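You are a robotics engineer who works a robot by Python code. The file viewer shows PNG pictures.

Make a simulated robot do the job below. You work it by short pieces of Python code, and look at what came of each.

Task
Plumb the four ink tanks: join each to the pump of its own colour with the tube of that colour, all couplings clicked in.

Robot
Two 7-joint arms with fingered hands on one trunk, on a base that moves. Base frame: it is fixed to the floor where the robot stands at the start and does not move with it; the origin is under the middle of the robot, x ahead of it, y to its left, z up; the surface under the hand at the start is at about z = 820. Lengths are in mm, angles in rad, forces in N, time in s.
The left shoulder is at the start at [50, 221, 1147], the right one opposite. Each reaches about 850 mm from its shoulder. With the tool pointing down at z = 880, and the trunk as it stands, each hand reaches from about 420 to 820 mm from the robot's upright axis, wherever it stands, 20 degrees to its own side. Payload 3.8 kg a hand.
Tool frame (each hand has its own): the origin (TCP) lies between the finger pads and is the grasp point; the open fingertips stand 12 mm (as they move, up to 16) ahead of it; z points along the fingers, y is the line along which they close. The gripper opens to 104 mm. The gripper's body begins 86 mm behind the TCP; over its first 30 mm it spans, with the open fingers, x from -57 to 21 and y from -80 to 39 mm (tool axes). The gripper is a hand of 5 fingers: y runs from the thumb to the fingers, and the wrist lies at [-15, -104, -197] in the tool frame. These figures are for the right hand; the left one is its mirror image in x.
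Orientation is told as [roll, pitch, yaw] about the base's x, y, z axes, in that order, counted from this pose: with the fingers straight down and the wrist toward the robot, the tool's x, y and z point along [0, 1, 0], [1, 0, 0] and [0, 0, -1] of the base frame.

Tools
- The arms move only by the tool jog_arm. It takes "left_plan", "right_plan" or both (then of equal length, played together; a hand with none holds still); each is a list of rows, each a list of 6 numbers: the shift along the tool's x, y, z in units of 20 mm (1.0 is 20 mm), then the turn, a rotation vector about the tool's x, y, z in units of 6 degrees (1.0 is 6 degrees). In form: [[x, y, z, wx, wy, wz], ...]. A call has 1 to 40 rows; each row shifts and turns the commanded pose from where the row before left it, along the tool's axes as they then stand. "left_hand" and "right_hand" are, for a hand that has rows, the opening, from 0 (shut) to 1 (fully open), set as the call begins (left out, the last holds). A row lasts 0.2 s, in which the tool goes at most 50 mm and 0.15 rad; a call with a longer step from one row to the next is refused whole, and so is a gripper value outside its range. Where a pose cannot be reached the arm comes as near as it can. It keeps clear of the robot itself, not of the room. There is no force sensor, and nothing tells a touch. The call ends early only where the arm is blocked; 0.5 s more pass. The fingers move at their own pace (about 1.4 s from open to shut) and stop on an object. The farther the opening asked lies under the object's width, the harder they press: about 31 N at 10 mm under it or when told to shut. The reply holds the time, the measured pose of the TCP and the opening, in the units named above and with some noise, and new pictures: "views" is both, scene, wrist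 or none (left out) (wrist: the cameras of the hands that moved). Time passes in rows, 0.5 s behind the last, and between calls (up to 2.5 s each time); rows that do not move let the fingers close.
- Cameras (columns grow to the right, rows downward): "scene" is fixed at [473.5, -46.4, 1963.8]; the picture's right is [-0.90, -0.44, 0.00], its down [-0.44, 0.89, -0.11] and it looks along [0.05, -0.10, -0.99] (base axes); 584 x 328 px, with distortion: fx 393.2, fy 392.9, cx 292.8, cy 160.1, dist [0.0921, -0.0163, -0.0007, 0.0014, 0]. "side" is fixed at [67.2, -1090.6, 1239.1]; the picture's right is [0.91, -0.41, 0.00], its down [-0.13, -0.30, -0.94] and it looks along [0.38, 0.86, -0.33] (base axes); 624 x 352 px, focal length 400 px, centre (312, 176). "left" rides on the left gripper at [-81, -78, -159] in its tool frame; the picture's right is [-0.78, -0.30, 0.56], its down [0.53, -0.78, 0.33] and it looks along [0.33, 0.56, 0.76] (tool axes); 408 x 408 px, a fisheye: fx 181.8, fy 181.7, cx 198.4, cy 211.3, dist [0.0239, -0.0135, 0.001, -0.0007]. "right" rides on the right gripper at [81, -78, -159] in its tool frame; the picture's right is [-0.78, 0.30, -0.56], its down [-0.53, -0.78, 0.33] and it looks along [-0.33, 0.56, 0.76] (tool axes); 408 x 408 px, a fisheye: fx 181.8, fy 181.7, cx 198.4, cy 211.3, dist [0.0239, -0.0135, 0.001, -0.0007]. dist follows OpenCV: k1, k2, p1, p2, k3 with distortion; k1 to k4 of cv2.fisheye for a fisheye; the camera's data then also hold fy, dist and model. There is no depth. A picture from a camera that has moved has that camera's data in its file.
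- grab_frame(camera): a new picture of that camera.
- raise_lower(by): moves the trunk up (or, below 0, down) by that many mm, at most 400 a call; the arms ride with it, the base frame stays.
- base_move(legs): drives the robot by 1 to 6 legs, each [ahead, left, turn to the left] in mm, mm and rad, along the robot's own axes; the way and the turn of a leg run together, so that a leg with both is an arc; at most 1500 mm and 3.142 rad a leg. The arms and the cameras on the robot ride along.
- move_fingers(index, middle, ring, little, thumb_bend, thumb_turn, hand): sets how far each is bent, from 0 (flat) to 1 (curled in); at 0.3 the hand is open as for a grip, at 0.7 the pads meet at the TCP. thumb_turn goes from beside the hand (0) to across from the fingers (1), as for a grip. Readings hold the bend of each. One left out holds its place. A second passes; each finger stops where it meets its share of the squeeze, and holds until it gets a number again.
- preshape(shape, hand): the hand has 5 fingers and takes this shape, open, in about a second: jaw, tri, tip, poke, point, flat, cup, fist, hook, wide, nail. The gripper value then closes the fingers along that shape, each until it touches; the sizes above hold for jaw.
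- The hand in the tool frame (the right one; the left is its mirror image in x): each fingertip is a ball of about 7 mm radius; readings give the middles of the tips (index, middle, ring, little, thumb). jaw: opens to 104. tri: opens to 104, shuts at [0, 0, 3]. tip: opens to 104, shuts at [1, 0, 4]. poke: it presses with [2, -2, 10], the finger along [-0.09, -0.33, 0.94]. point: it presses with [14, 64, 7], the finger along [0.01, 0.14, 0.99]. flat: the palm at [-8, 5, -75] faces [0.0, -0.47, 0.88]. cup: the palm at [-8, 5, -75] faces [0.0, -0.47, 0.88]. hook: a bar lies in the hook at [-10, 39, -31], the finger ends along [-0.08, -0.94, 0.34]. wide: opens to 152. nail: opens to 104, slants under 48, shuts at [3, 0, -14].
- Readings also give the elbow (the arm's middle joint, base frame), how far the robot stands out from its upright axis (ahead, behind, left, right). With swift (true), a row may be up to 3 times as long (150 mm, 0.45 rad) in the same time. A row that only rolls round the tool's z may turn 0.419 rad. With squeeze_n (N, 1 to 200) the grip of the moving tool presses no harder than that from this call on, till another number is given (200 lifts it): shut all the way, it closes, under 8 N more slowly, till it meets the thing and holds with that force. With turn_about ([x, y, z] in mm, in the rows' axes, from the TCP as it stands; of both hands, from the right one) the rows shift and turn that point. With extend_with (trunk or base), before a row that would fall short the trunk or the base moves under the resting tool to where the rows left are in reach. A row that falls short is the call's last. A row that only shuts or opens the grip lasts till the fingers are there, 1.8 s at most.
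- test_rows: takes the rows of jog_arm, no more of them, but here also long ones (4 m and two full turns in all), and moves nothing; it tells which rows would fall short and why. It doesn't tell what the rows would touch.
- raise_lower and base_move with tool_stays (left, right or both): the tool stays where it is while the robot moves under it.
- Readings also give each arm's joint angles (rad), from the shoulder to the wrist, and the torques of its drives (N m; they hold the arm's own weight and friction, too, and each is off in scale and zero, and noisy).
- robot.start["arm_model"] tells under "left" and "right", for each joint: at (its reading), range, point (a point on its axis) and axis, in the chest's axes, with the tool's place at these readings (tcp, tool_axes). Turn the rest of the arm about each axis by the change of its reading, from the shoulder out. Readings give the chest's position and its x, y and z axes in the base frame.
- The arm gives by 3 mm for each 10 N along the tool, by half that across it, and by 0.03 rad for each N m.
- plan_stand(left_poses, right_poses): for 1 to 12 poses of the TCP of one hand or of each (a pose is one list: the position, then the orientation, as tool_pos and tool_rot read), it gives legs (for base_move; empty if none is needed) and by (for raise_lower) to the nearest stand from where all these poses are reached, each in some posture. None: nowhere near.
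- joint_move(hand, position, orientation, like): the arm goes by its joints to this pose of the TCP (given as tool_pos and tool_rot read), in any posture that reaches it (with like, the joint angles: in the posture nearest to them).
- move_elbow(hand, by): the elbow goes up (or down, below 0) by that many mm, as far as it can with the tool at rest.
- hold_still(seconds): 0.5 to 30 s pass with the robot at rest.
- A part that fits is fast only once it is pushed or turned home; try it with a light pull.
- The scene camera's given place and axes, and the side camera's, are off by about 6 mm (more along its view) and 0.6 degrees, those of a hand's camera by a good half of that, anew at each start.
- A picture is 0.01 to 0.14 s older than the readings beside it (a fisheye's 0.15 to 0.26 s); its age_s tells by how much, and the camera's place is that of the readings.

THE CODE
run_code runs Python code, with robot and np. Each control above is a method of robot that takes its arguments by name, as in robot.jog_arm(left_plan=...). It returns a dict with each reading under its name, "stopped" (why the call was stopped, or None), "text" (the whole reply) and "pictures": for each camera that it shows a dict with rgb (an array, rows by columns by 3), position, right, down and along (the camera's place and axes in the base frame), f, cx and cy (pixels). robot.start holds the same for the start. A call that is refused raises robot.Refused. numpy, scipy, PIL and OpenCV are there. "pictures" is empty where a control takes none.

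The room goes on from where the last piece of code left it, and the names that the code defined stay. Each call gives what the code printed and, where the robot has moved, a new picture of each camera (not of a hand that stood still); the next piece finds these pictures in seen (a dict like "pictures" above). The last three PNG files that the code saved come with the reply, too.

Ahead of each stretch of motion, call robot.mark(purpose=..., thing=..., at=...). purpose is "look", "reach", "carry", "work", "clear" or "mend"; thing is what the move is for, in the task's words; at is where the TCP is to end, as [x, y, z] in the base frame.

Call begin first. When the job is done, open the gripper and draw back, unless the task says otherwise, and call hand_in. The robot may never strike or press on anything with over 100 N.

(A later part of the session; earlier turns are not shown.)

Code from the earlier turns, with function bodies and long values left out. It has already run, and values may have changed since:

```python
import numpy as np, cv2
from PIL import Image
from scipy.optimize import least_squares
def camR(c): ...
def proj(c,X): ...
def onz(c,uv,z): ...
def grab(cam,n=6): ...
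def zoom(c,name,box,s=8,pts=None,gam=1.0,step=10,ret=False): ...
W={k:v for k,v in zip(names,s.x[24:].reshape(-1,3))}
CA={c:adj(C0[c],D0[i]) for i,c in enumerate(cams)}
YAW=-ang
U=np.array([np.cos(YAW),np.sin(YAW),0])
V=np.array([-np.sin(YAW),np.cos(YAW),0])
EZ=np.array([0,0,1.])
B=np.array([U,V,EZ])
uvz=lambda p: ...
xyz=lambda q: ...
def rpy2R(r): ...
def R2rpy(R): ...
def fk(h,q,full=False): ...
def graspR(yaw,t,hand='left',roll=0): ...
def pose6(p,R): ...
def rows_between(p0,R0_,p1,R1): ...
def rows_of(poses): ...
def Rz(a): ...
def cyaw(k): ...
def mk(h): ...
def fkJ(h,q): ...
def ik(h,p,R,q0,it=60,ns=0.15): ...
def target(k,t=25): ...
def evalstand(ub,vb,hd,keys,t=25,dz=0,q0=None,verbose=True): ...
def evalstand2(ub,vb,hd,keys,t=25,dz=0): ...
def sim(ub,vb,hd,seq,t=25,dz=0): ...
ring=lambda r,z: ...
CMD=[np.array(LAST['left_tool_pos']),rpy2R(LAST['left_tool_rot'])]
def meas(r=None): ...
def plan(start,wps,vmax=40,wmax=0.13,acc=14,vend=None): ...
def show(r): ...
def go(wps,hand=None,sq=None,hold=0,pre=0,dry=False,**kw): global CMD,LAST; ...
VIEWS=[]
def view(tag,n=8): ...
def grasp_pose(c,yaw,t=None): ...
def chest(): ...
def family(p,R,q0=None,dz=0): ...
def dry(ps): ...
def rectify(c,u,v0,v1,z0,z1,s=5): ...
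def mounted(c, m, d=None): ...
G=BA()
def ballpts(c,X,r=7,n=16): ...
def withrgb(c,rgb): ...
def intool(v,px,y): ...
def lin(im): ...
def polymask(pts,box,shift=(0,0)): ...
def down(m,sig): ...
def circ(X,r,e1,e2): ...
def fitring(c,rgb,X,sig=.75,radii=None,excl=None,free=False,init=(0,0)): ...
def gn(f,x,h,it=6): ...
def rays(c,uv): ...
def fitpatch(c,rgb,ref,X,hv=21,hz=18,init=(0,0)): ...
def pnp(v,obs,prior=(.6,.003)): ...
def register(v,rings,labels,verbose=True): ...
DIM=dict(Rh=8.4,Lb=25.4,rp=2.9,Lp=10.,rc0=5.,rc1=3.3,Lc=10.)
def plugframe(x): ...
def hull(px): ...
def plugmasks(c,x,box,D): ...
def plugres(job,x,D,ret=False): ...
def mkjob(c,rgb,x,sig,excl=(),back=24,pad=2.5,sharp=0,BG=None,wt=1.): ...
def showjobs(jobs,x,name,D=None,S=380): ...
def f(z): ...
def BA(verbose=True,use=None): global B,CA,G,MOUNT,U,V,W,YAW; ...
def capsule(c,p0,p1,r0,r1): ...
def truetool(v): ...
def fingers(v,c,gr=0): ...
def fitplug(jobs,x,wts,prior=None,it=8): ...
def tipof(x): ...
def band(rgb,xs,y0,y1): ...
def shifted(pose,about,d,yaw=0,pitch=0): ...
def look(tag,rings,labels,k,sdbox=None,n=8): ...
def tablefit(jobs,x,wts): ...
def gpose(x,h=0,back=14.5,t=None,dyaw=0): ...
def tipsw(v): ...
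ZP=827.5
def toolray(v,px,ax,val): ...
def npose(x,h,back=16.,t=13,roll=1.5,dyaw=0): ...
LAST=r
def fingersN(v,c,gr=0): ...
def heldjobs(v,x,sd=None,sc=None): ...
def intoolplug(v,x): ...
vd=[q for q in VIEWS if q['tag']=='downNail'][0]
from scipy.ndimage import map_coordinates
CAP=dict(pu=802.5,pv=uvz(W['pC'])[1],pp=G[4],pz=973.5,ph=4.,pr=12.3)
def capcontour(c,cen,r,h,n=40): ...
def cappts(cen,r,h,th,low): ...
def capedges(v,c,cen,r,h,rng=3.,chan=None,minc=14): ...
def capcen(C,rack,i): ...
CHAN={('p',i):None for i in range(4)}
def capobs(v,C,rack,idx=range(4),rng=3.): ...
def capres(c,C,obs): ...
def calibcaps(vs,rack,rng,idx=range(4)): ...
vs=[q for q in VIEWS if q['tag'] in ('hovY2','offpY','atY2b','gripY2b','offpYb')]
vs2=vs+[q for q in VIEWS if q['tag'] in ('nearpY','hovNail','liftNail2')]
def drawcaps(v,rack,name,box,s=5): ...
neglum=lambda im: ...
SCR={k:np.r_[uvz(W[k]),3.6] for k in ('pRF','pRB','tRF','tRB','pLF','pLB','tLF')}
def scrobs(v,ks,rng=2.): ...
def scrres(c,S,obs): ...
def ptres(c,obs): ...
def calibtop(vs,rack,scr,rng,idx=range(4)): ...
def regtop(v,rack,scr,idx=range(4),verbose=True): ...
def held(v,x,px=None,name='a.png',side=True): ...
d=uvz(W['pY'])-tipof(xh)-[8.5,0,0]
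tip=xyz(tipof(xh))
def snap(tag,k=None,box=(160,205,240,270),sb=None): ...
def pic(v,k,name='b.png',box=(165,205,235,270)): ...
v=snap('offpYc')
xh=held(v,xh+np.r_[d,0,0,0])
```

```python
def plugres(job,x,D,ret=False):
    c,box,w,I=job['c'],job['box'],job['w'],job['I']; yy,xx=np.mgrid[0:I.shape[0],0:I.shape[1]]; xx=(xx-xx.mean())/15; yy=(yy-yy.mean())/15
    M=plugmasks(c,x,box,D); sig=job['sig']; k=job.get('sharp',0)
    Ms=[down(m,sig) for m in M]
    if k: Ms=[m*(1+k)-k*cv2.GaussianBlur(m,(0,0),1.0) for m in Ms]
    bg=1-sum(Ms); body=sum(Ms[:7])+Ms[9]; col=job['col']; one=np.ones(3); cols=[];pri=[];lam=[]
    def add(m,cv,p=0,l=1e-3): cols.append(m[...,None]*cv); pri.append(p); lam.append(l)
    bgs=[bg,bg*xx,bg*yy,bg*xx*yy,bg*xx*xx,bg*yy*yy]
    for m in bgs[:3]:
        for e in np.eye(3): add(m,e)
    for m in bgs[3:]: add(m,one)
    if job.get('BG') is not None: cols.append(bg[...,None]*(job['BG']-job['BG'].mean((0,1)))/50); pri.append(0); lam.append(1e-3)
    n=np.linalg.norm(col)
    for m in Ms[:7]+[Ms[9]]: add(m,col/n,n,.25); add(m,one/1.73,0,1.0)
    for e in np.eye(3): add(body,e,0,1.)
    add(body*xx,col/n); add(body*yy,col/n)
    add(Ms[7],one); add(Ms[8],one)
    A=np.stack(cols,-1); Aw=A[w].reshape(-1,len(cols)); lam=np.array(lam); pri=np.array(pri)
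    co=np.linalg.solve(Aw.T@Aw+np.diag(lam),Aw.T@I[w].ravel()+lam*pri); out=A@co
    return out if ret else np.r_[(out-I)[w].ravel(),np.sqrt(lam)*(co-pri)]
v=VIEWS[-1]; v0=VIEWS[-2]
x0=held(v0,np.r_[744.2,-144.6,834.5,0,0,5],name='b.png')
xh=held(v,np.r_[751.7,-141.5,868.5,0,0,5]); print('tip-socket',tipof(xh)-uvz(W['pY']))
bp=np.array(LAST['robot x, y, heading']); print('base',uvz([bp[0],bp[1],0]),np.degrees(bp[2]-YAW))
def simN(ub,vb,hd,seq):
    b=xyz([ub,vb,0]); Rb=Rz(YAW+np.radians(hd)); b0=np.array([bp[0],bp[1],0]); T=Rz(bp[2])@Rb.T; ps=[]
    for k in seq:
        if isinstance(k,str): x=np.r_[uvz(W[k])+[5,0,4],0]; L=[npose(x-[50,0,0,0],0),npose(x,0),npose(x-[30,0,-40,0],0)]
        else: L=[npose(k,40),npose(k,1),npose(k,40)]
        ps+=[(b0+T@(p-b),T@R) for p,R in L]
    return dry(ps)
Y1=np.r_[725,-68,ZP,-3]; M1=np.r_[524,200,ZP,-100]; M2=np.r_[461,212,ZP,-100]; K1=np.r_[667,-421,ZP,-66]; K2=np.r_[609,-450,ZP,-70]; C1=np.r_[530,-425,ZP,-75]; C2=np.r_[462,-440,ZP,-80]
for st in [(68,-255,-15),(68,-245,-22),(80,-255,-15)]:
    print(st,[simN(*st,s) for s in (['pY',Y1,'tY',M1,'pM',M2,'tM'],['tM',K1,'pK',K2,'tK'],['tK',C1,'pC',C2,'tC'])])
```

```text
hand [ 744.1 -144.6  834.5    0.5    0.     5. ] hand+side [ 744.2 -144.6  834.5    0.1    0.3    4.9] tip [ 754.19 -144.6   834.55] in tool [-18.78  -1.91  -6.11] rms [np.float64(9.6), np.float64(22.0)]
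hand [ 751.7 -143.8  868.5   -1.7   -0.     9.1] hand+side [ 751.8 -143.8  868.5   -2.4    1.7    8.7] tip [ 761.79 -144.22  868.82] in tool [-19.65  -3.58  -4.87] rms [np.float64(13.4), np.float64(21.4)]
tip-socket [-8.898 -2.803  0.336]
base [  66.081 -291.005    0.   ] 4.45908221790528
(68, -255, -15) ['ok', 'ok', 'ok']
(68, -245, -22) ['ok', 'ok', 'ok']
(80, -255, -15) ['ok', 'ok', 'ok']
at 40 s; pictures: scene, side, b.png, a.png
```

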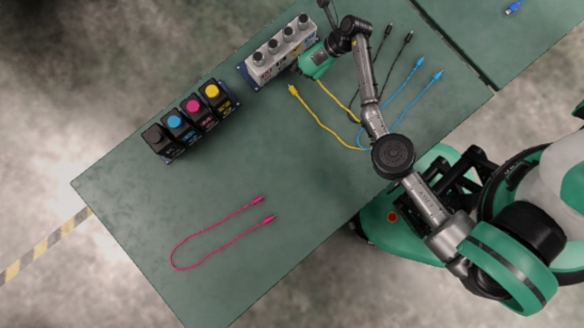

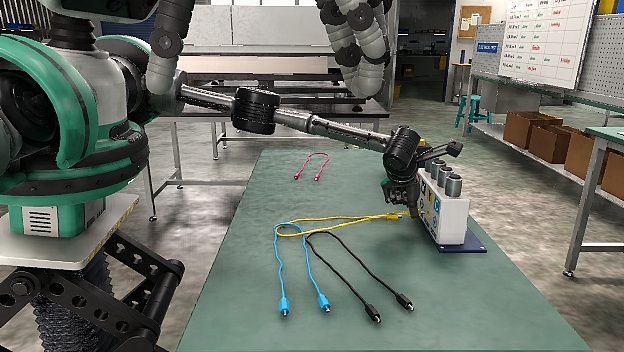

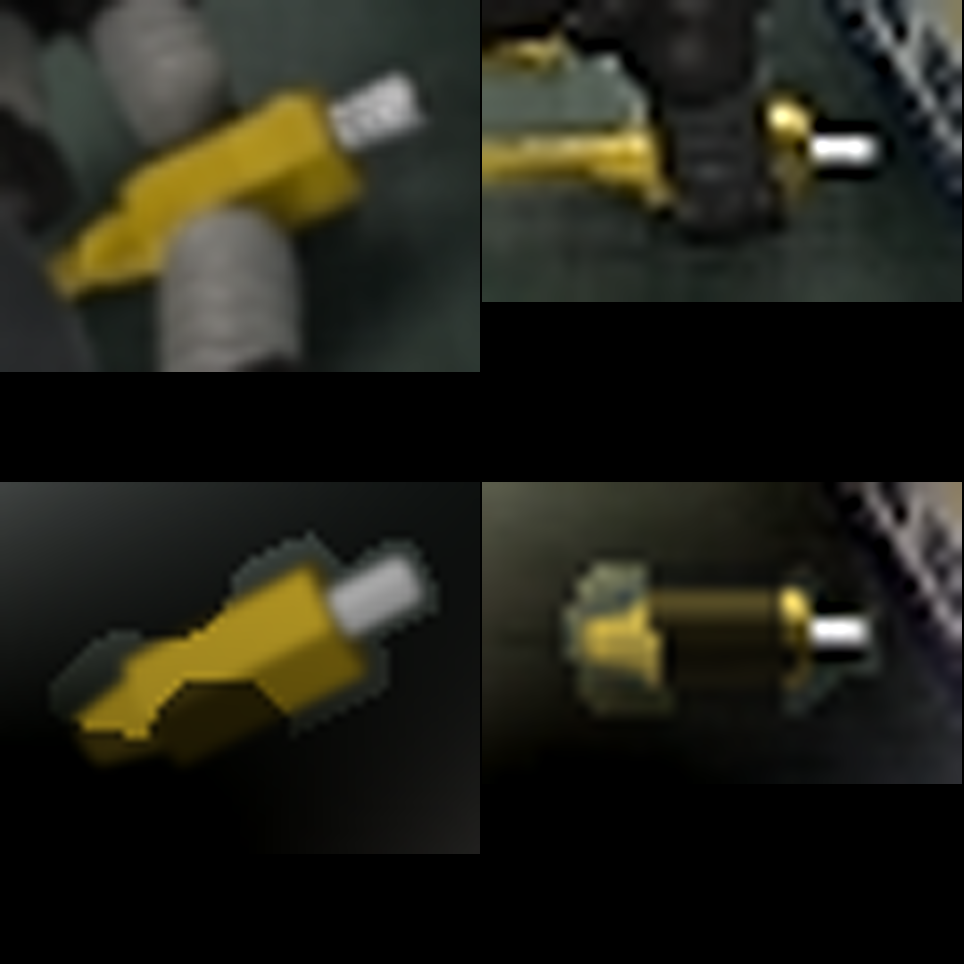

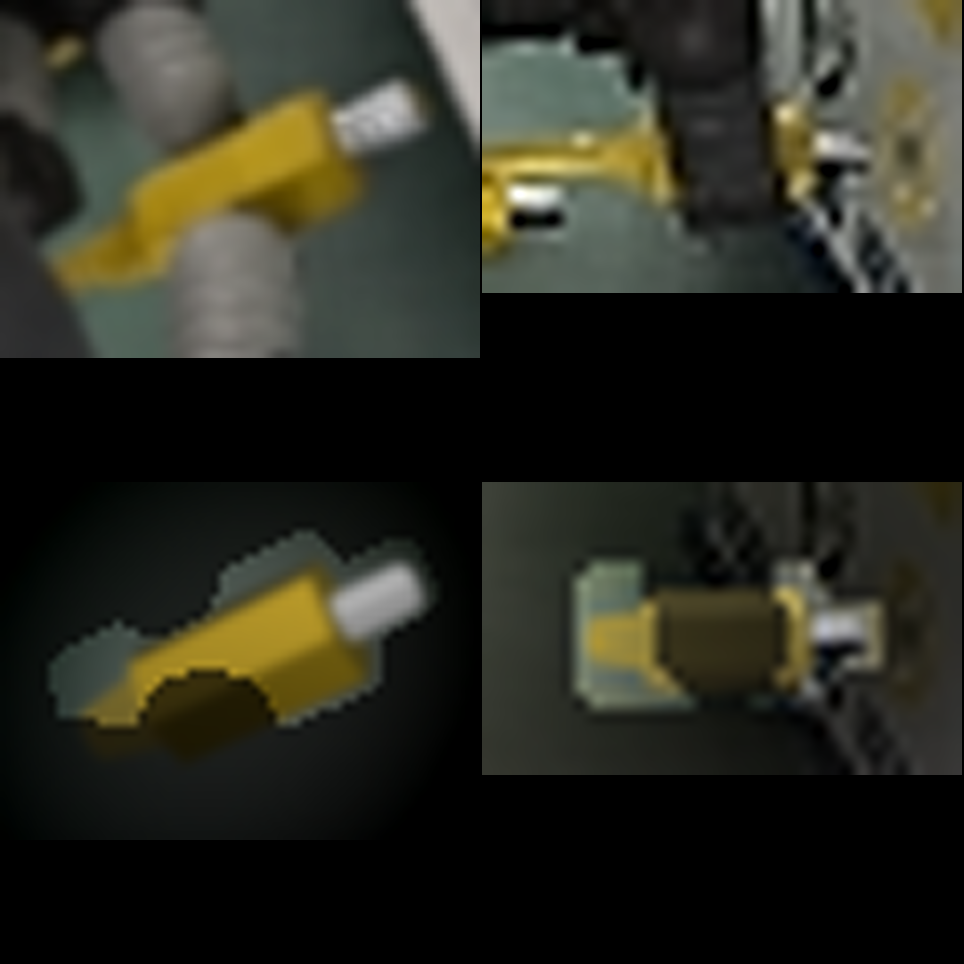

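```python
for q in VIEWS[-9:]:
    p,R=q['tool']; print(q['tag'],(R.T@(q['position']-p)).round(2),(R.T@q['along']).round(4),(R.T@q['right']).round(4))
for q,x in ((v0,x0),(v,xh)):
    F,a,_,_=plugframe(x); print(proj(q['cam'],[F,F+10*a,F-25*a]).round(2).tolist())
    print('  cam in truetool',truetool(q)[1].T@(q['cam']['position']-truetool(q)[0]))
ims=[]
for q,x in ((v0,x0),(v,xh)):
    F,a,l,n=plugframe(x); h=np.arange(6)*np.pi/3; ring=8.35*(np.outer(np.cos(h),l)+np.outer(np.sin(h),n))
    ims.append(zoom(q,None,(170,218,226,262),16,ret=True,step=5,pts=proj(q['cam'],np.vstack([F+ring,F+ring-25.3*a,F+10*a,F]))))
Image.fromarray(np.hstack(ims)).save('b.png')
```

```text
downY2b [ -80.79  -79.41 -160.12] [0.334 0.555 0.762] [-0.774 -0.299  0.558]
gripY2b [ -81.27  -78.97 -159.5 ] [0.336 0.554 0.762] [-0.776 -0.295  0.557]
offpYb [ -82.07  -79.43 -158.74] [0.335 0.554 0.762] [-0.777 -0.296  0.556]
hovNail [ -80.19  -78.04 -159.24] [0.334 0.553 0.763] [-0.776 -0.298  0.555]
downNail [ -79.9  -78.  -159. ] [0.333 0.555 0.762] [-0.778 -0.294  0.555]
gripNail [ -79.93  -78.04 -158.91] [0.333 0.556 0.761] [-0.777 -0.295  0.556]
liftNail [ -81.27  -79.43 -160.69] [0.335 0.556 0.761] [-0.778 -0.293  0.556]
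liftNail2 [ -81.12  -79.61 -160.62] [0.334 0.556 0.761] [-0.777 -0.294  0.556]
offpYc [ -81.43  -80.22 -158.4 ] [0.335 0.553 0.763] [-0.778 -0.294  0.555]
[[208.45, 234.5], [217.33, 229.86], [186.9, 245.53]]
  cam in truetool [ -83.765  -79.81  -156.427]
[[208.45, 234.29], [217.48, 229.89], [186.7, 244.66]]
  cam in truetool [ -84.076  -80.419 -154.206]
at 40 s; pictures: b.png
```

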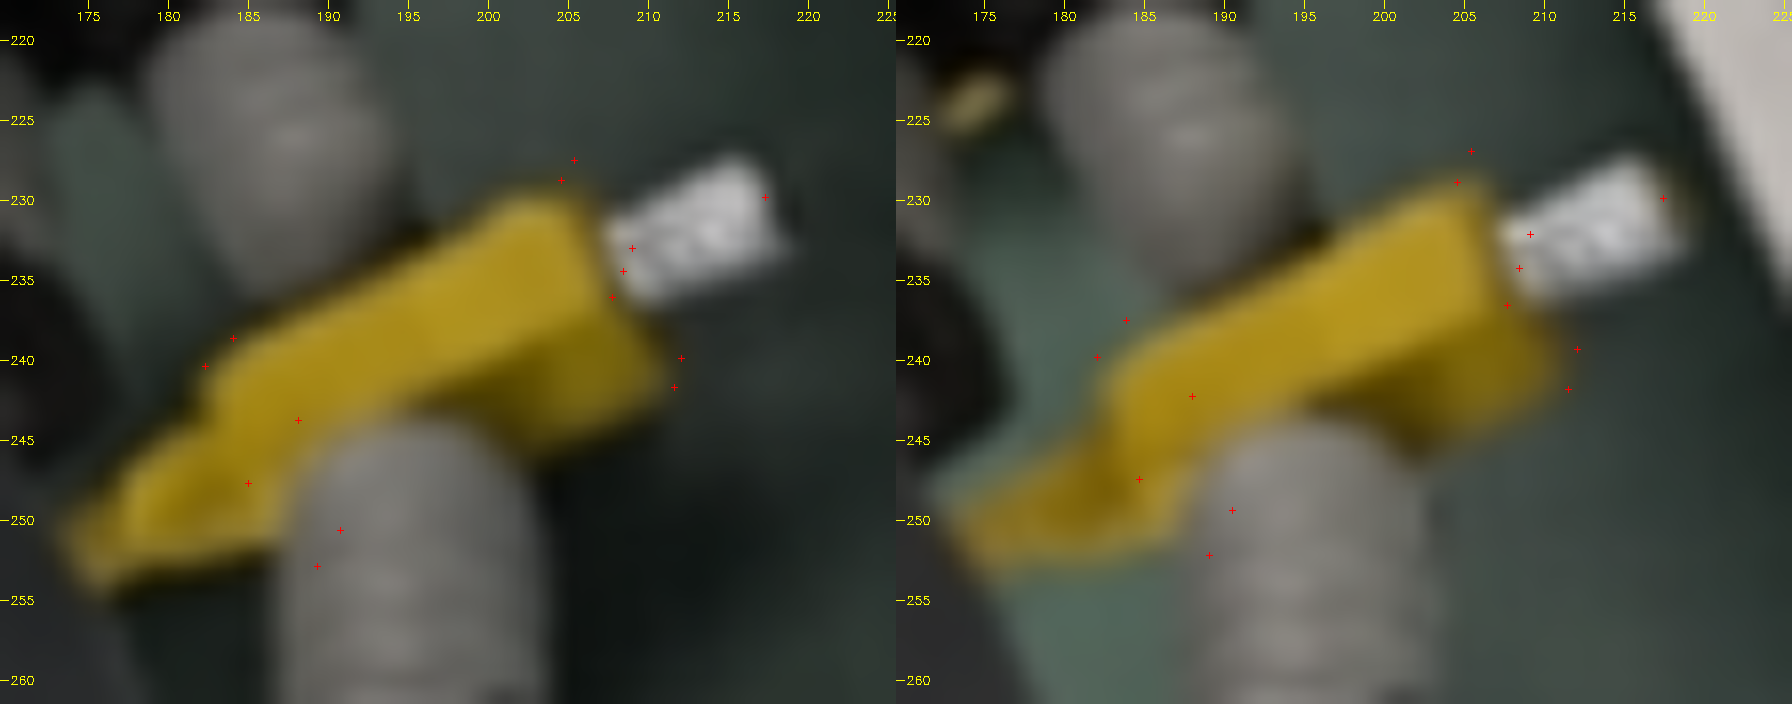

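```python
allv=[q for q in VIEWS]
CT=np.mean([q['tool'][1].T@(q['position']-q['tool'][0]) for q in allv],0)
M_=np.mean([camR(q)@q['tool'][1] for q in allv],0); u_,_,vt_=np.linalg.svd(M_); CR=u_@vt_
print(CT,CR); CT=np.array([-81,-78.3,-159.2])*.5+CT*.5
nomcam=dict(position=CT,right=CR[0],down=CR[1],along=CR[2]); mc=mounted(nomcam,MOUNT); CTm,CRm=mc['position'],camR(mc)
def truetool(v):
    R=camR(v['cam']).T@CRm; return v['cam']['position']-R@CTm,R
def view(tag,n=8):
    c=grab('left',n); c['tag']=tag; p,R=meas(); c['tool']=(p,R); c['tips']=np.array(LAST['left_fingertips']); c['cmd']=(CMD[0].copy(),CMD[1].copy()); c['q']=np.array(LAST['left_joint angles'])
    c['position']=.5*(c['position']+p+R@CT); M=.5*(camR(c)+CR@R.T); c['right'],c['down'],c['along']=M
    VIEWS.append(c); return c
def along_ray(v,x,dz,pitch):
    F,a,_,_=plugframe(x); o=v['cam']['position']; F2=o+(F-o)*((F[2]+dz-o[2])/(F[2]-o[2]))
    n=np.cross(F-o,a); n/=np.linalg.norm(n); n=uvz(n); sp=np.sin(np.radians(pitch)); cp=np.cos(np.radians(pitch))
    y=np.radians(x[3])
    for _ in range(6): y-= (n[0]*np.cos(y)*cp+n[1]*np.sin(y)*cp+n[2]*sp)/(-n[0]*np.sin(y)*cp+n[1]*np.cos(y)*cp)
    return np.r_[uvz(F2),np.degrees(y),pitch,x[5]]
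def scan(v,x,dzs=np.arange(-3,3.1,.5),ps=(-3,0,3,6),verbose=True):
    j=heldjobs(v,x,v['sd'])[1]
    C=np.array([[np.sum(plugres(j,along_ray(v,x,dz,p),DIM)**2) for dz in dzs] for p in ps]); C/=C.min()
    if verbose:
        print('   z:',(x[2]+dzs).round(1)); 
        for p,c in zip(ps,C): print('  p',p,c.round(2))
    w=np.exp(-(C-1)/.04); w/=w.sum(); return along_ray(v,x,(w*dzs).sum(),(w.sum(1)*ps).sum())
for q,x in ((vd,np.r_[744.2,-144.9,827.4,1,0,2]),(v0,x0),(v,xh)):
    xs=scan(q,x); print(q['tag'],xs.round(1),'tip',tipof(xs).round(1),'in tool',intoolplug(q,xs)[0].round(1))
```

```text
[ -80.799  -78.872 -159.569] [[-0.777 -0.296  0.556]
 [ 0.534 -0.777  0.332]
 [ 0.334  0.555  0.762]]
   z: [824.4 824.9 825.4 825.9 826.4 826.9 827.4 827.9 828.4 828.9 829.4 829.9 830.4]
  p -3 [1.56 1.54 1.5  1.46 1.38 1.24 1.32 1.43 1.57 1.76 1.98 2.16 2.35]
  p 0 [1.82 1.68 1.59 1.42 1.25 1.06 1.   1.11 1.25 1.41 1.68 1.91 2.07]
  p 3 [2.05 1.91 1.8  1.63 1.35 1.17 1.1  1.1  1.17 1.24 1.45 1.66 1.74]
  p 6 [2.16 2.11 1.94 1.73 1.59 1.43 1.4  1.4  1.37 1.46 1.58 1.57 1.57]
downNail [ 744.2 -144.9  827.4    0.8    0.4    2. ] tip [ 754.2 -144.8  827.4] in tool [-19.   -1.1  -9.8]
   z: [831.5 832.  832.5 833.  833.5 834.  834.5 835.  835.5 836.  836.5 837.  837.5]
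  p -3 [3.71 3.5  3.2  2.91 2.42 1.83 1.28 1.15 1.43 1.81 2.16 2.42 2.86]
  p 0 [3.62 3.44 3.11 2.69 2.05 1.35 1.   1.02 1.19 1.48 1.88 2.17 2.68]
  p 3 [3.63 3.42 3.1  2.64 1.91 1.38 1.13 1.16 1.24 1.42 1.73 2.24 2.3 ]
  p 6 [3.61 3.42 3.1  2.58 2.09 1.71 1.57 1.51 1.47 1.59 1.95 2.06 1.94]
liftNail2 [ 744.2 -144.7  834.7    0.3    0.1    4.9] tip [ 754.2 -144.7  834.7] in tool [-18.6  -1.2  -5. ]
   z: [865.5 866.  866.5 867.  867.5 868.  868.5 869.  869.5 870.  870.5 871.  871.5]
  p -3 [2.03 2.1  1.98 1.76 1.58 1.31 1.09 1.04 1.14 1.4  1.78 1.9  2.  ]
  p 0 [2.16 2.06 1.92 1.72 1.41 1.21 1.01 1.   1.21 1.41 1.59 1.71 1.7 ]
  p 3 [2.34 2.17 1.88 1.66 1.46 1.26 1.13 1.22 1.34 1.48 1.51 1.47 1.51]
  p 6 [2.45 2.3  1.98 1.75 1.58 1.43 1.36 1.54 1.64 1.64 1.48 1.39 1.35]
offpYc [ 751.9 -144.   868.8   -1.2   -0.6    8.7] tip [ 761.9 -144.2  868.7] in tool [-19.2  -1.7  -6.4]
at 40 s; pictures: none, as the robot has not moved
```

```python
robot.mark(purpose='carry',thing='yellow tube coupling to the yellow pump',at=[float(q) for q in CMD[0]+xyz([20,2.5,0])])
r=go([(CMD[0]+xyz([-10,2,0]),CMD[1])],vmax=7,acc=6)
r=robot.base_move(legs=[[0.,41.,float(np.radians(-21.5))]],tool_stays='left'); LAST=r; print(r['stopped'],r['robot x, y, heading'],r['stands out']); show(r)
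v=snap('afterbase'); regtop(v,'p',['pRF','pRB']); pic(v,'pY')
def held(v,x,px=None,name='a.png',side=True,ps=(-3,0,3,6),dzs=np.arange(-3,3.1,.5),verbose=False):
    if px is not None: x=np.r_[uvz(onz(v['cam'],px,x[2])),x[3:]]
    for it in range(2): jobs=heldjobs(v,x,v['sd']); x=fitplug(jobs[:1],x,[1/15],prior=[20,20,.01,20,.01,8],it=5)
    x2=scan(v,x,dzs,ps,verbose) if side else x
    print('hand',x.round(1),'hand+side',x2.round(1),'tip',tipof(x2).round(2),'in tool',intoolplug(v,x2)[0].round(2),'px',proj(v['cam'],xyz(tipof(x2))).round(1),'rms',[float(np.sqrt(np.mean(plugres(j,x2,DIM)**2)).round(1)) for j in jobs])
    showjobs(jobs,x2,name,S=400); return x2
def guess(v,Ft,at,roll=5):
    p,R=truetool(v); F=uvz(p+R@Ft); a=uvz(R@at); return np.r_[F,np.degrees(np.arctan2(a[1],a[0])),np.degrees(np.arcsin(a[2])),roll]
FT,AT=intoolplug(v0,x0); FT=np.array([-18.9,-1.4,-5.6])
xh=held(v,guess(v,FT,AT),verbose=True); print('tip-socket',tipof(xh)-uvz(W['pY']),'true-cmd',uvz(truetool(v)[0]-CMD[0]))
```

```text
t 40.8 stop None | uvz [ 727.2 -136.9  859.1] meas-cmd [ 0.7  0.4 -1.3] [-0.01 -0.06  0.17] gap 9.0 idx [-4.4, 11.1, -13.9] thb [-3.7, -13.7, -14.7]
   q [1.504, -0.002, -1.517, 0.719, 0.728, -1.688, 2.258] tq [17.9, -1.53, 3.03, -0.54, -0.69, -0.38, 0.17] elbow [ 387.  -72. 1090.] chest [-45.8, -294.8, 1153.2]
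None [-40.9, -259.2, -0.716] [618.0, 368.0, 436.0, 572.0]
t 44.6 stop None | uvz [ 726.  -141.1  860.1] meas-cmd [-0.5 -3.7 -0.3] [-0.    0.17 -0.46] gap 9.0 idx [-4.4, 11.1, -13.9] thb [-3.7, -13.7, -14.7]
   q [1.429, 0.611, -1.435, 1.318, 0.789, -1.916, 2.522] tq [15.74, 0.5, 5.58, -0.73, -0.49, -0.54, 0.14] elbow [ 462.   11. 1080.] chest [-27.3, -264.6, 1153.1]
(array([ 727.6, -130.6,  874.9]), array([ 725.6, -155.3,  874.9])) [0.74, 0.99, 1.0, 1.0, 0.5, 1.0]
afterbase caps 93 0.2 screws 33 0.13 dv [-0.32 -0.36 -1.18] [-0.01  0.06  0.02] at tool [-0.57 -0.57 -1.13]
   z: [865.6 866.1 866.6 867.1 867.6 868.1 868.6 869.1 869.6 870.1 870.6 871.1 871.6]
  p -3 [1.8  1.83 1.89 2.02 2.12 2.15 2.13 1.87 1.59 1.34 1.32 1.44 1.59]
  p 0 [1.8  1.81 1.92 1.97 2.05 2.04 1.83 1.58 1.32 1.11 1.25 1.42 1.64]
  p 3 [1.87 1.89 1.98 2.03 2.05 1.91 1.56 1.25 1.07 1.1  1.23 1.47 1.75]
  p 6 [1.92 1.97 2.03 2.09 2.04 1.8  1.45 1.15 1.   1.07 1.31 1.52 1.83]
hand [ 742.4 -144.2  868.6    0.7    0.1    4.5] hand+side [ 742.5 -144.8  869.7   -2.     5.3    4.5] tip [ 752.49 -145.16  870.58] in tool [-19.23  -2.15  -6.67] px [217.2 229.8] rms [12.3, 29.6]
tip-socket [-18.202  -3.748   2.094] true-cmd [-1.083 -4.278 -1.457]
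at 45 s; pictures: scene, right, left, side, b.png, a.png
```

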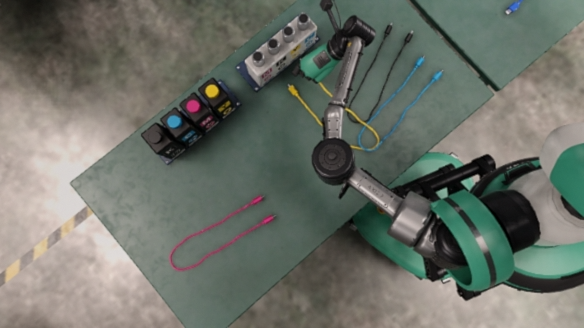

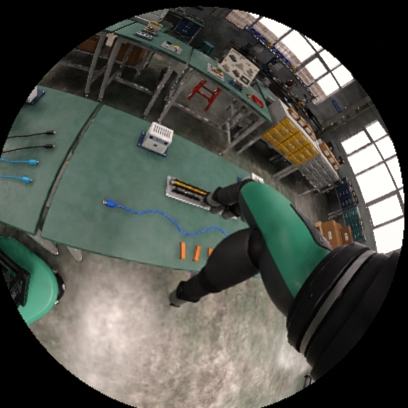

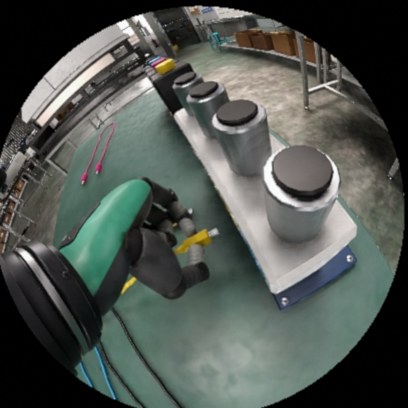

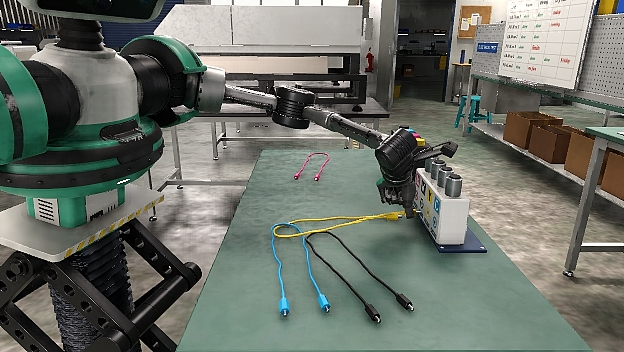

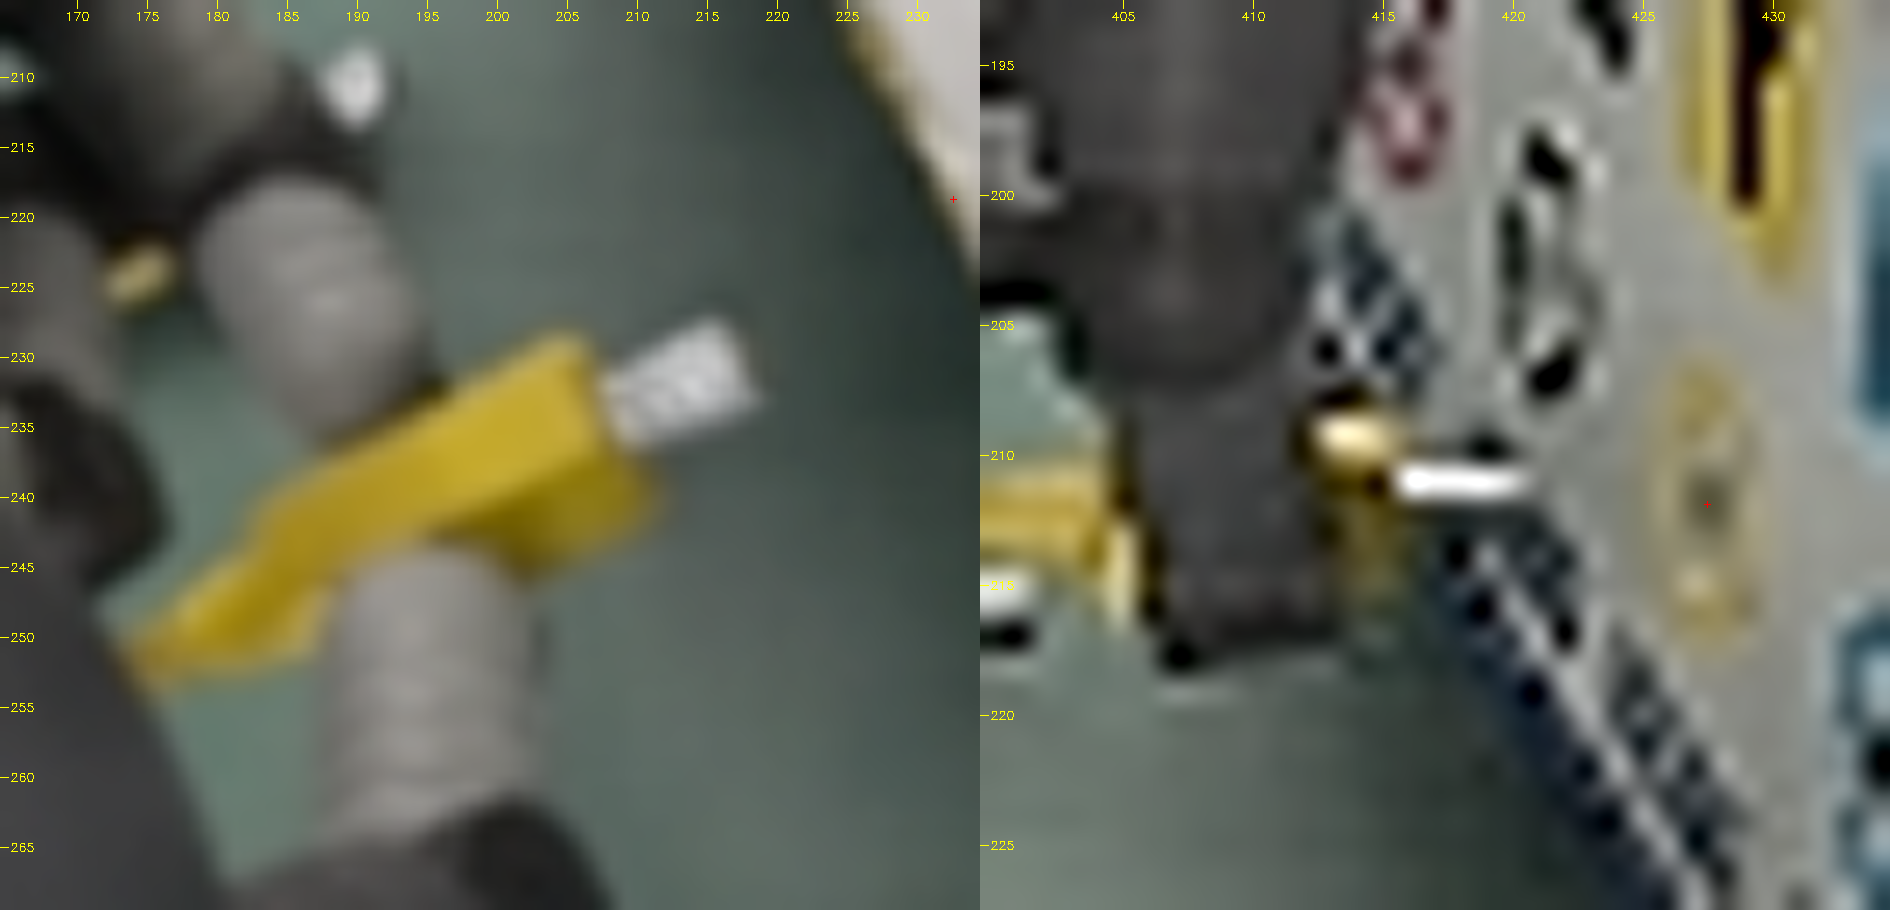

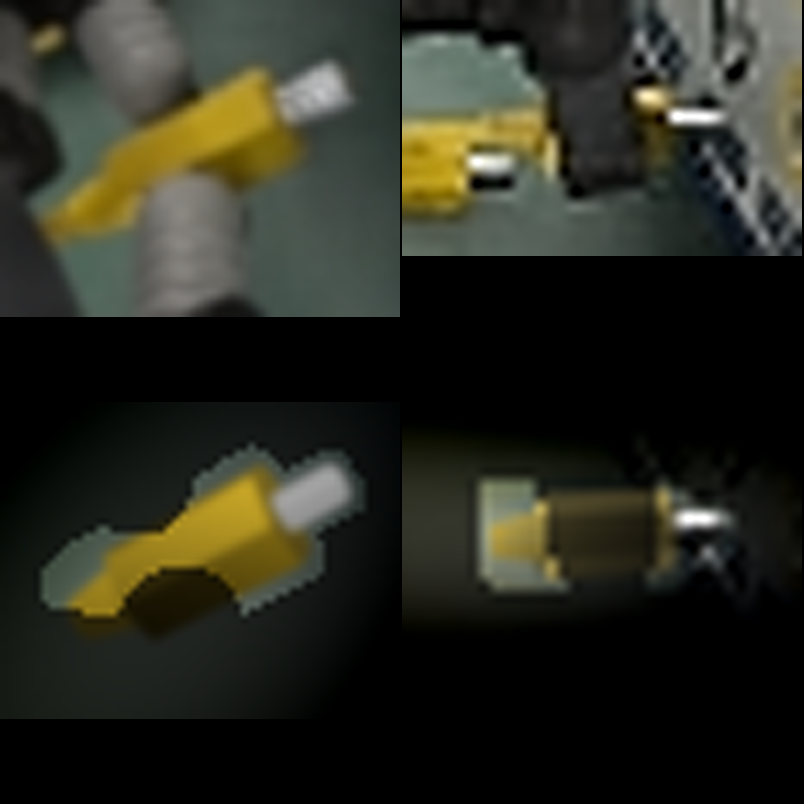

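```python
def tipw(v,TT): p,R=truetool(v); return uvz(p+R@TT)
xq=along_ray(v,np.r_[742.4,-144.2,868.6,0.7,0.1,4.5],0.7,0.5); p,R=truetool(v); TT=R.T@(xyz(tipof(xq))-p); AT=R.T@plugframe(xq)[1]; FT=TT-10*AT; print(TT,xq)
e=uvz(W['pY'])-tipw(v,TT); print(e)
CMD=list(meas())
r=go([(CMD[0]+xyz([7,e[1],e[2]]),CMD[1]),(CMD[0]+xyz(e-[2.2,0,0]),CMD[1])],vmax=7,acc=5,hold=1)
v=snap('nearpYc'); regtop(v,'p',['pRF','pRB']); pic(v,'pY'); print('tip-socket',tipw(v,TT)-uvz(W['pY']),'true-cmd',uvz(truetool(v)[0]-CMD[0]))
x=guess(v,FT,AT); xs=scan(v,x); print(x.round(1),xs.round(1),tipof(xs)-uvz(W['pY']))
```

```text
[-28.869  -1.392  -4.187] [ 742.518 -144.566  869.3      0.49     0.5      4.5  ]
[18.176  3.065 -0.901]
t 46.0 stop None | uvz [ 742.8 -137.6  857.7] meas-cmd [ 0.8  0.4 -1.5] [-0.05  0.06 -0.06] gap 9.0 idx [-4.4, 11.1, -13.9] thb [-3.7, -13.7, -14.7]
   q [1.438, 0.581, -1.435, 1.229, 0.777, -1.88, 2.475] tq [15.49, 0.77, 5.35, -0.25, -0.7, -0.38, 0.25] elbow [ 465.    3. 1080.] chest [-27.3, -264.5, 1153.1]
(array([ 743.9, -127. ,  873.1]), array([ 741.9, -151.7,  873.1])) [0.74, 0.99, 1.0, 1.0, 0.5, 1.0]
nearpYc caps 83 0.19 screws 31 0.2 dv [-0.28  0.03 -0.09] [0.04 0.05 0.01] at tool [-0.98  0.08  0.62]
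tip-socket [-1.768  1.028  0.24 ] true-cmd [-0.136  0.508 -0.881]
   z: [865.6 866.1 866.6 867.1 867.6 868.1 868.6 869.1 869.6 870.1 870.6 871.1 871.6]
  p -3 [1.48 1.38 1.29 1.23 1.15 1.06 1.11 1.18 1.32 1.51 1.72 1.89 2.06]
  p 0 [1.57 1.49 1.36 1.24 1.14 1.   1.   1.05 1.12 1.27 1.5  1.69 1.9 ]
  p 3 [1.69 1.63 1.53 1.42 1.28 1.12 1.05 1.01 1.05 1.14 1.33 1.49 1.65]
  p 6 [1.9  1.85 1.76 1.67 1.52 1.35 1.28 1.16 1.1  1.16 1.24 1.34 1.48]
[ 758.9 -140.5  868.6    0.4    0.5    5. ] [ 758.9 -140.5  868.7    0.1    1.     5. ] [-1.752  0.925  0.438]
at 46 s; pictures: scene, left, side, b.png
```

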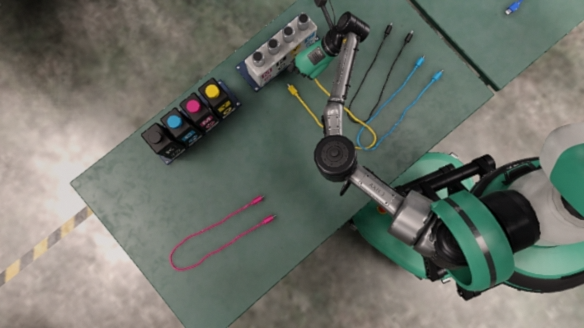

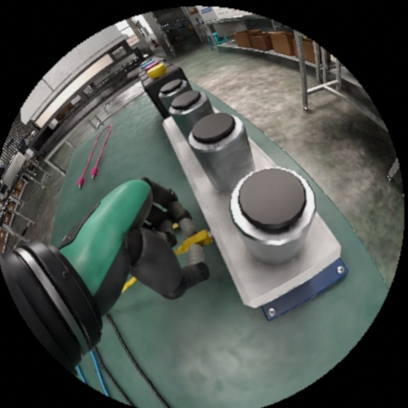

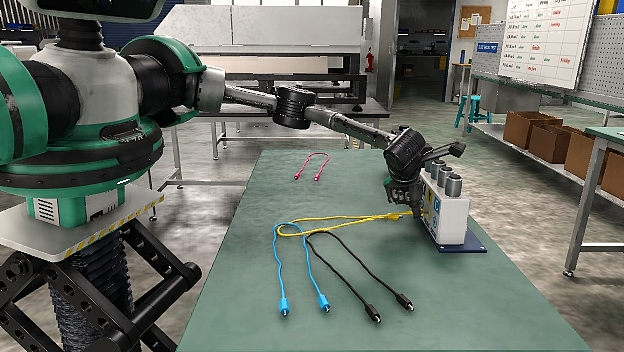

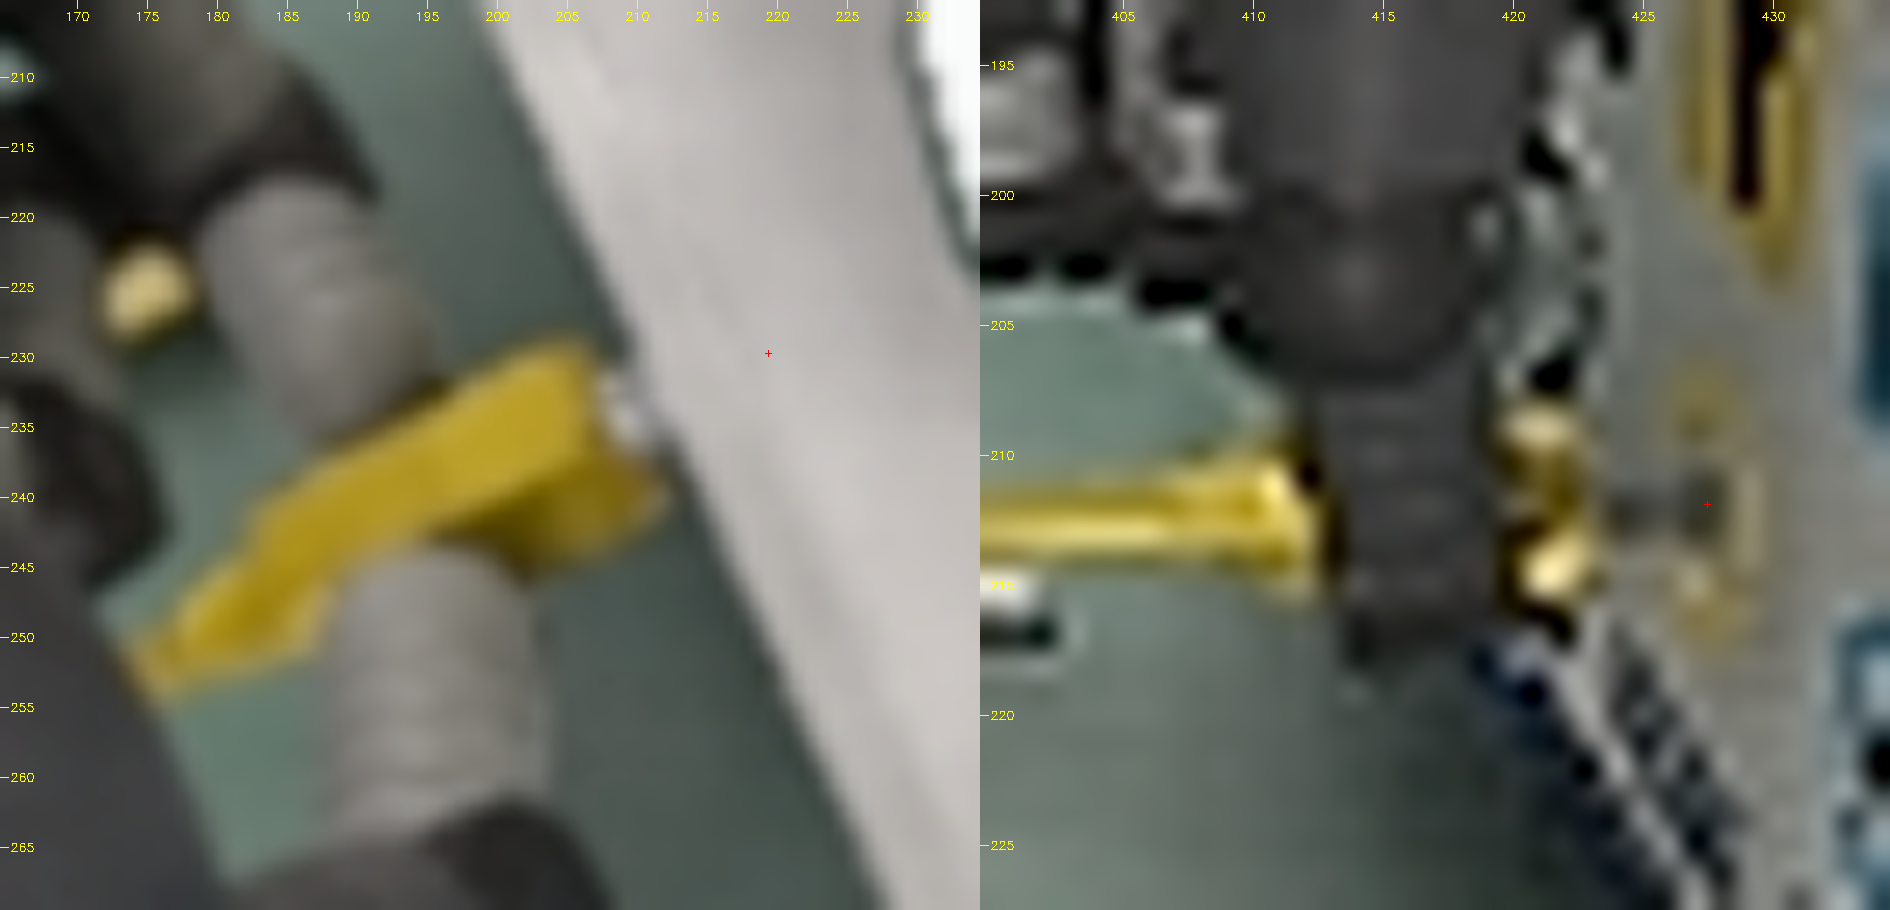

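```python
robot.mark(purpose='work',thing='yellow coupling into the yellow pump',at=[float(q) for q in CMD[0]+xyz([14,-1,0])])
vprev=v
r=go([(CMD[0]+xyz([0.8,-1.0,-.2]),CMD[1]),(CMD[0]+xyz([6,-1.0,-.2]),CMD[1])],vmax=2.5,acc=3,hold=0)
v=snap('inpY1'); regtop(v,'p',['pRF','pRB']); pic(v,'pY'); print('tip-socket',tipw(v,TT)-uvz(W['pY']),'true-cmd',uvz(truetool(v)[0]-CMD[0]))
def cmp(vs,name='a.png',box=(168,214,218,260)):
    Image.fromarray(np.hstack([zoom(q,None,box,12,ret=True,step=5,gam=.8) for q in vs])).save(name)
cmp([vprev,v])
```

```text
t 47.1 stop None | uvz [ 747.9 -139.8  858.9] meas-cmd [-0.  -0.8 -0.1] [0.   0.06 0.  ] gap 9.0 idx [-4.4, 11.1, -13.9] thb [-2.1, -14.7, -14.8]
   q [1.442, 0.564, -1.435, 1.196, 0.771, -1.871, 2.461] tq [17.48, 0.23, 5.38, -0.84, -1.09, 0.15, 0.31] elbow [ 464.   -4. 1083.] chest [-27.6, -264.3, 1153.1]
(array([ 748.8, -128. ,  873.7]), array([ 745.2, -153.6,  873.4])) [0.74, 0.99, 1.0, 1.0, 0.5, 1.0]
inpY1 caps 75 0.24 screws 24 0.1 dv [-1.1   0.1  -0.75] [0.   0.07 0.07] at tool [-2.22  1.23 -0.7 ]
tip-socket [2.14  0.035 0.1  ] true-cmd [-2.243  0.442 -0.803]
at 47 s; pictures: scene, left, side, b.png, a.png
```

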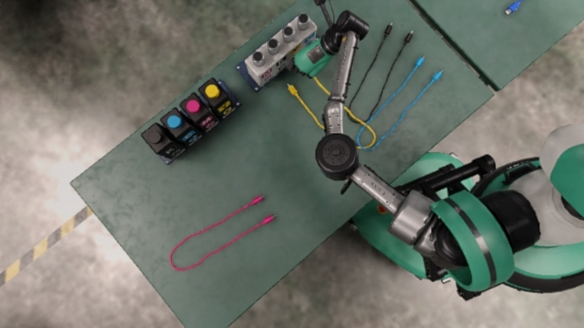

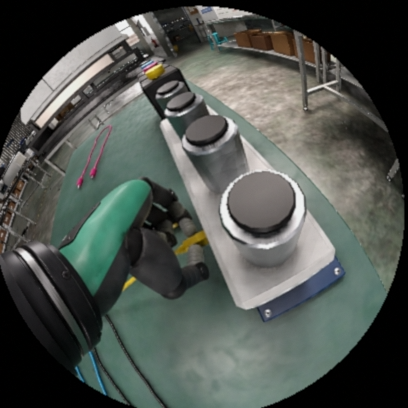

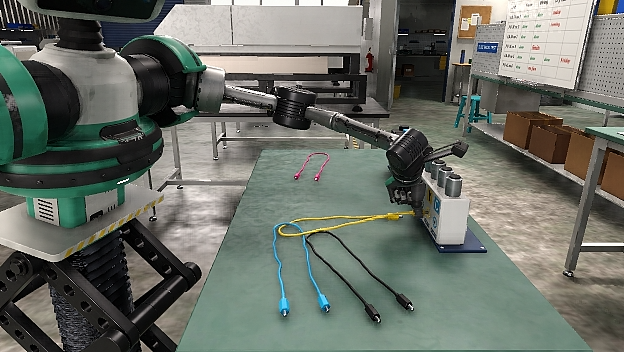

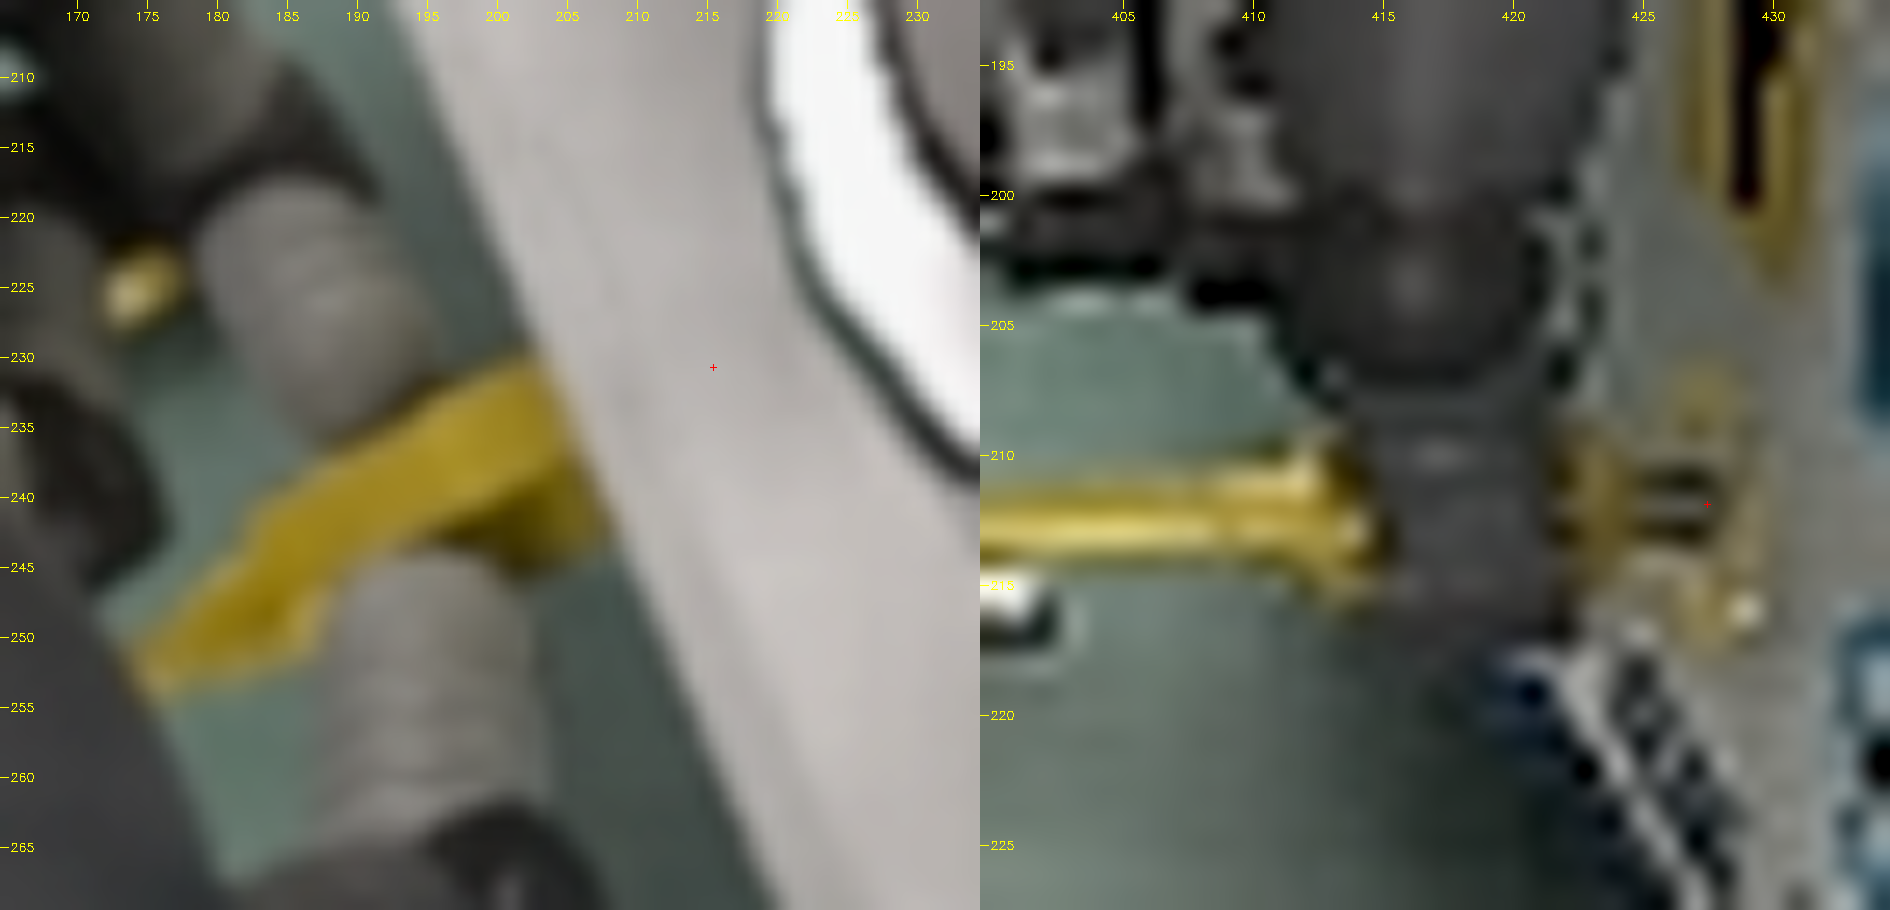

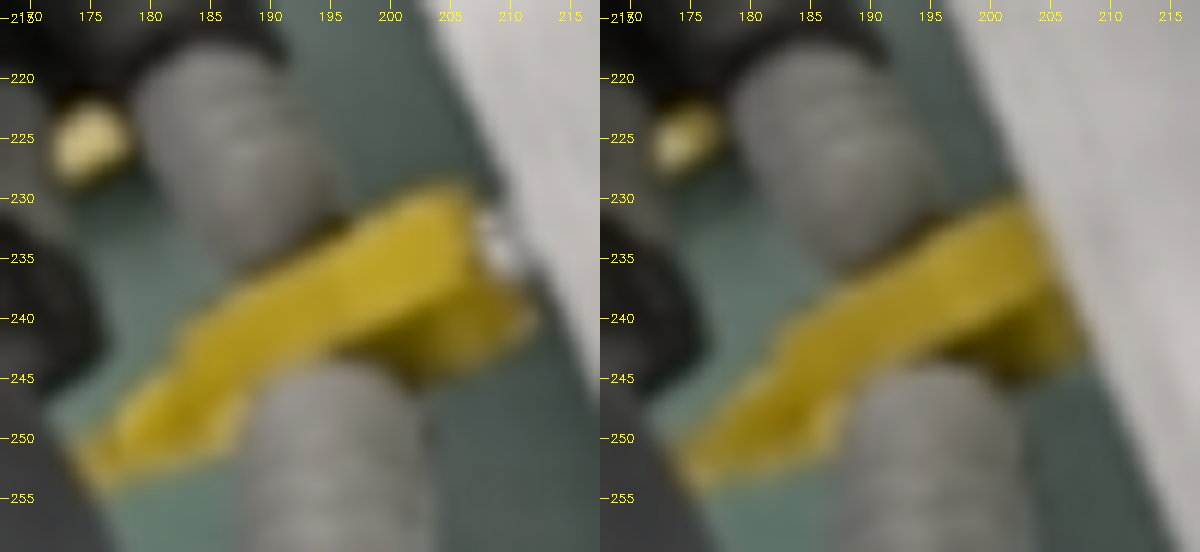

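```python
vprev=v
r=go([(CMD[0]+xyz([5,0,0]),CMD[1])],hand=0.0,sq=12,pre=2,vmax=2.5,acc=3)
v=snap('inpY2'); regtop(v,'p',['pRF','pRB']); pic(v,'pY'); print('tip-socket',tipw(v,TT)-uvz(W['pY']),'true-cmd',uvz(truetool(v)[0]-CMD[0]))
cmp([VIEWS[-3],vprev,v])
```

```text
t 48.5 stop None | uvz [ 751.4 -138.4  857.6] meas-cmd [-1.5  0.7 -1.4] [0.   0.06 0.12] gap 7.2 idx [-4.9, 11.8, -13.6] thb [-0.8, -13.0, -15.1]
   q [1.443, 0.552, -1.435, 1.166, 0.768, -1.861, 2.449] tq [18.56, -0.49, 6.37, -1.02, -1.53, 1.03, 0.34] elbow [ 465.   -6. 1082.] chest [-28.7, -263.4, 1152.7]
(array([ 753.6, -126.9,  872.3]), array([ 748.2, -151.5,  872.2])) [0.74, 1.0, 1.0, 1.0, 0.5, 1.0]
inpY2 caps 71 0.22 screws 27 0.11 dv [-1.1   0.27  0.11] [0.05 0.06 0.07] at tool [-1.52  0.5   0.31]
tip-socket [ 6.365  0.775 -0.206] true-cmd [-3.028  1.154 -1.089]
at 49 s; pictures: scene, left, side, b.png, a.png
```

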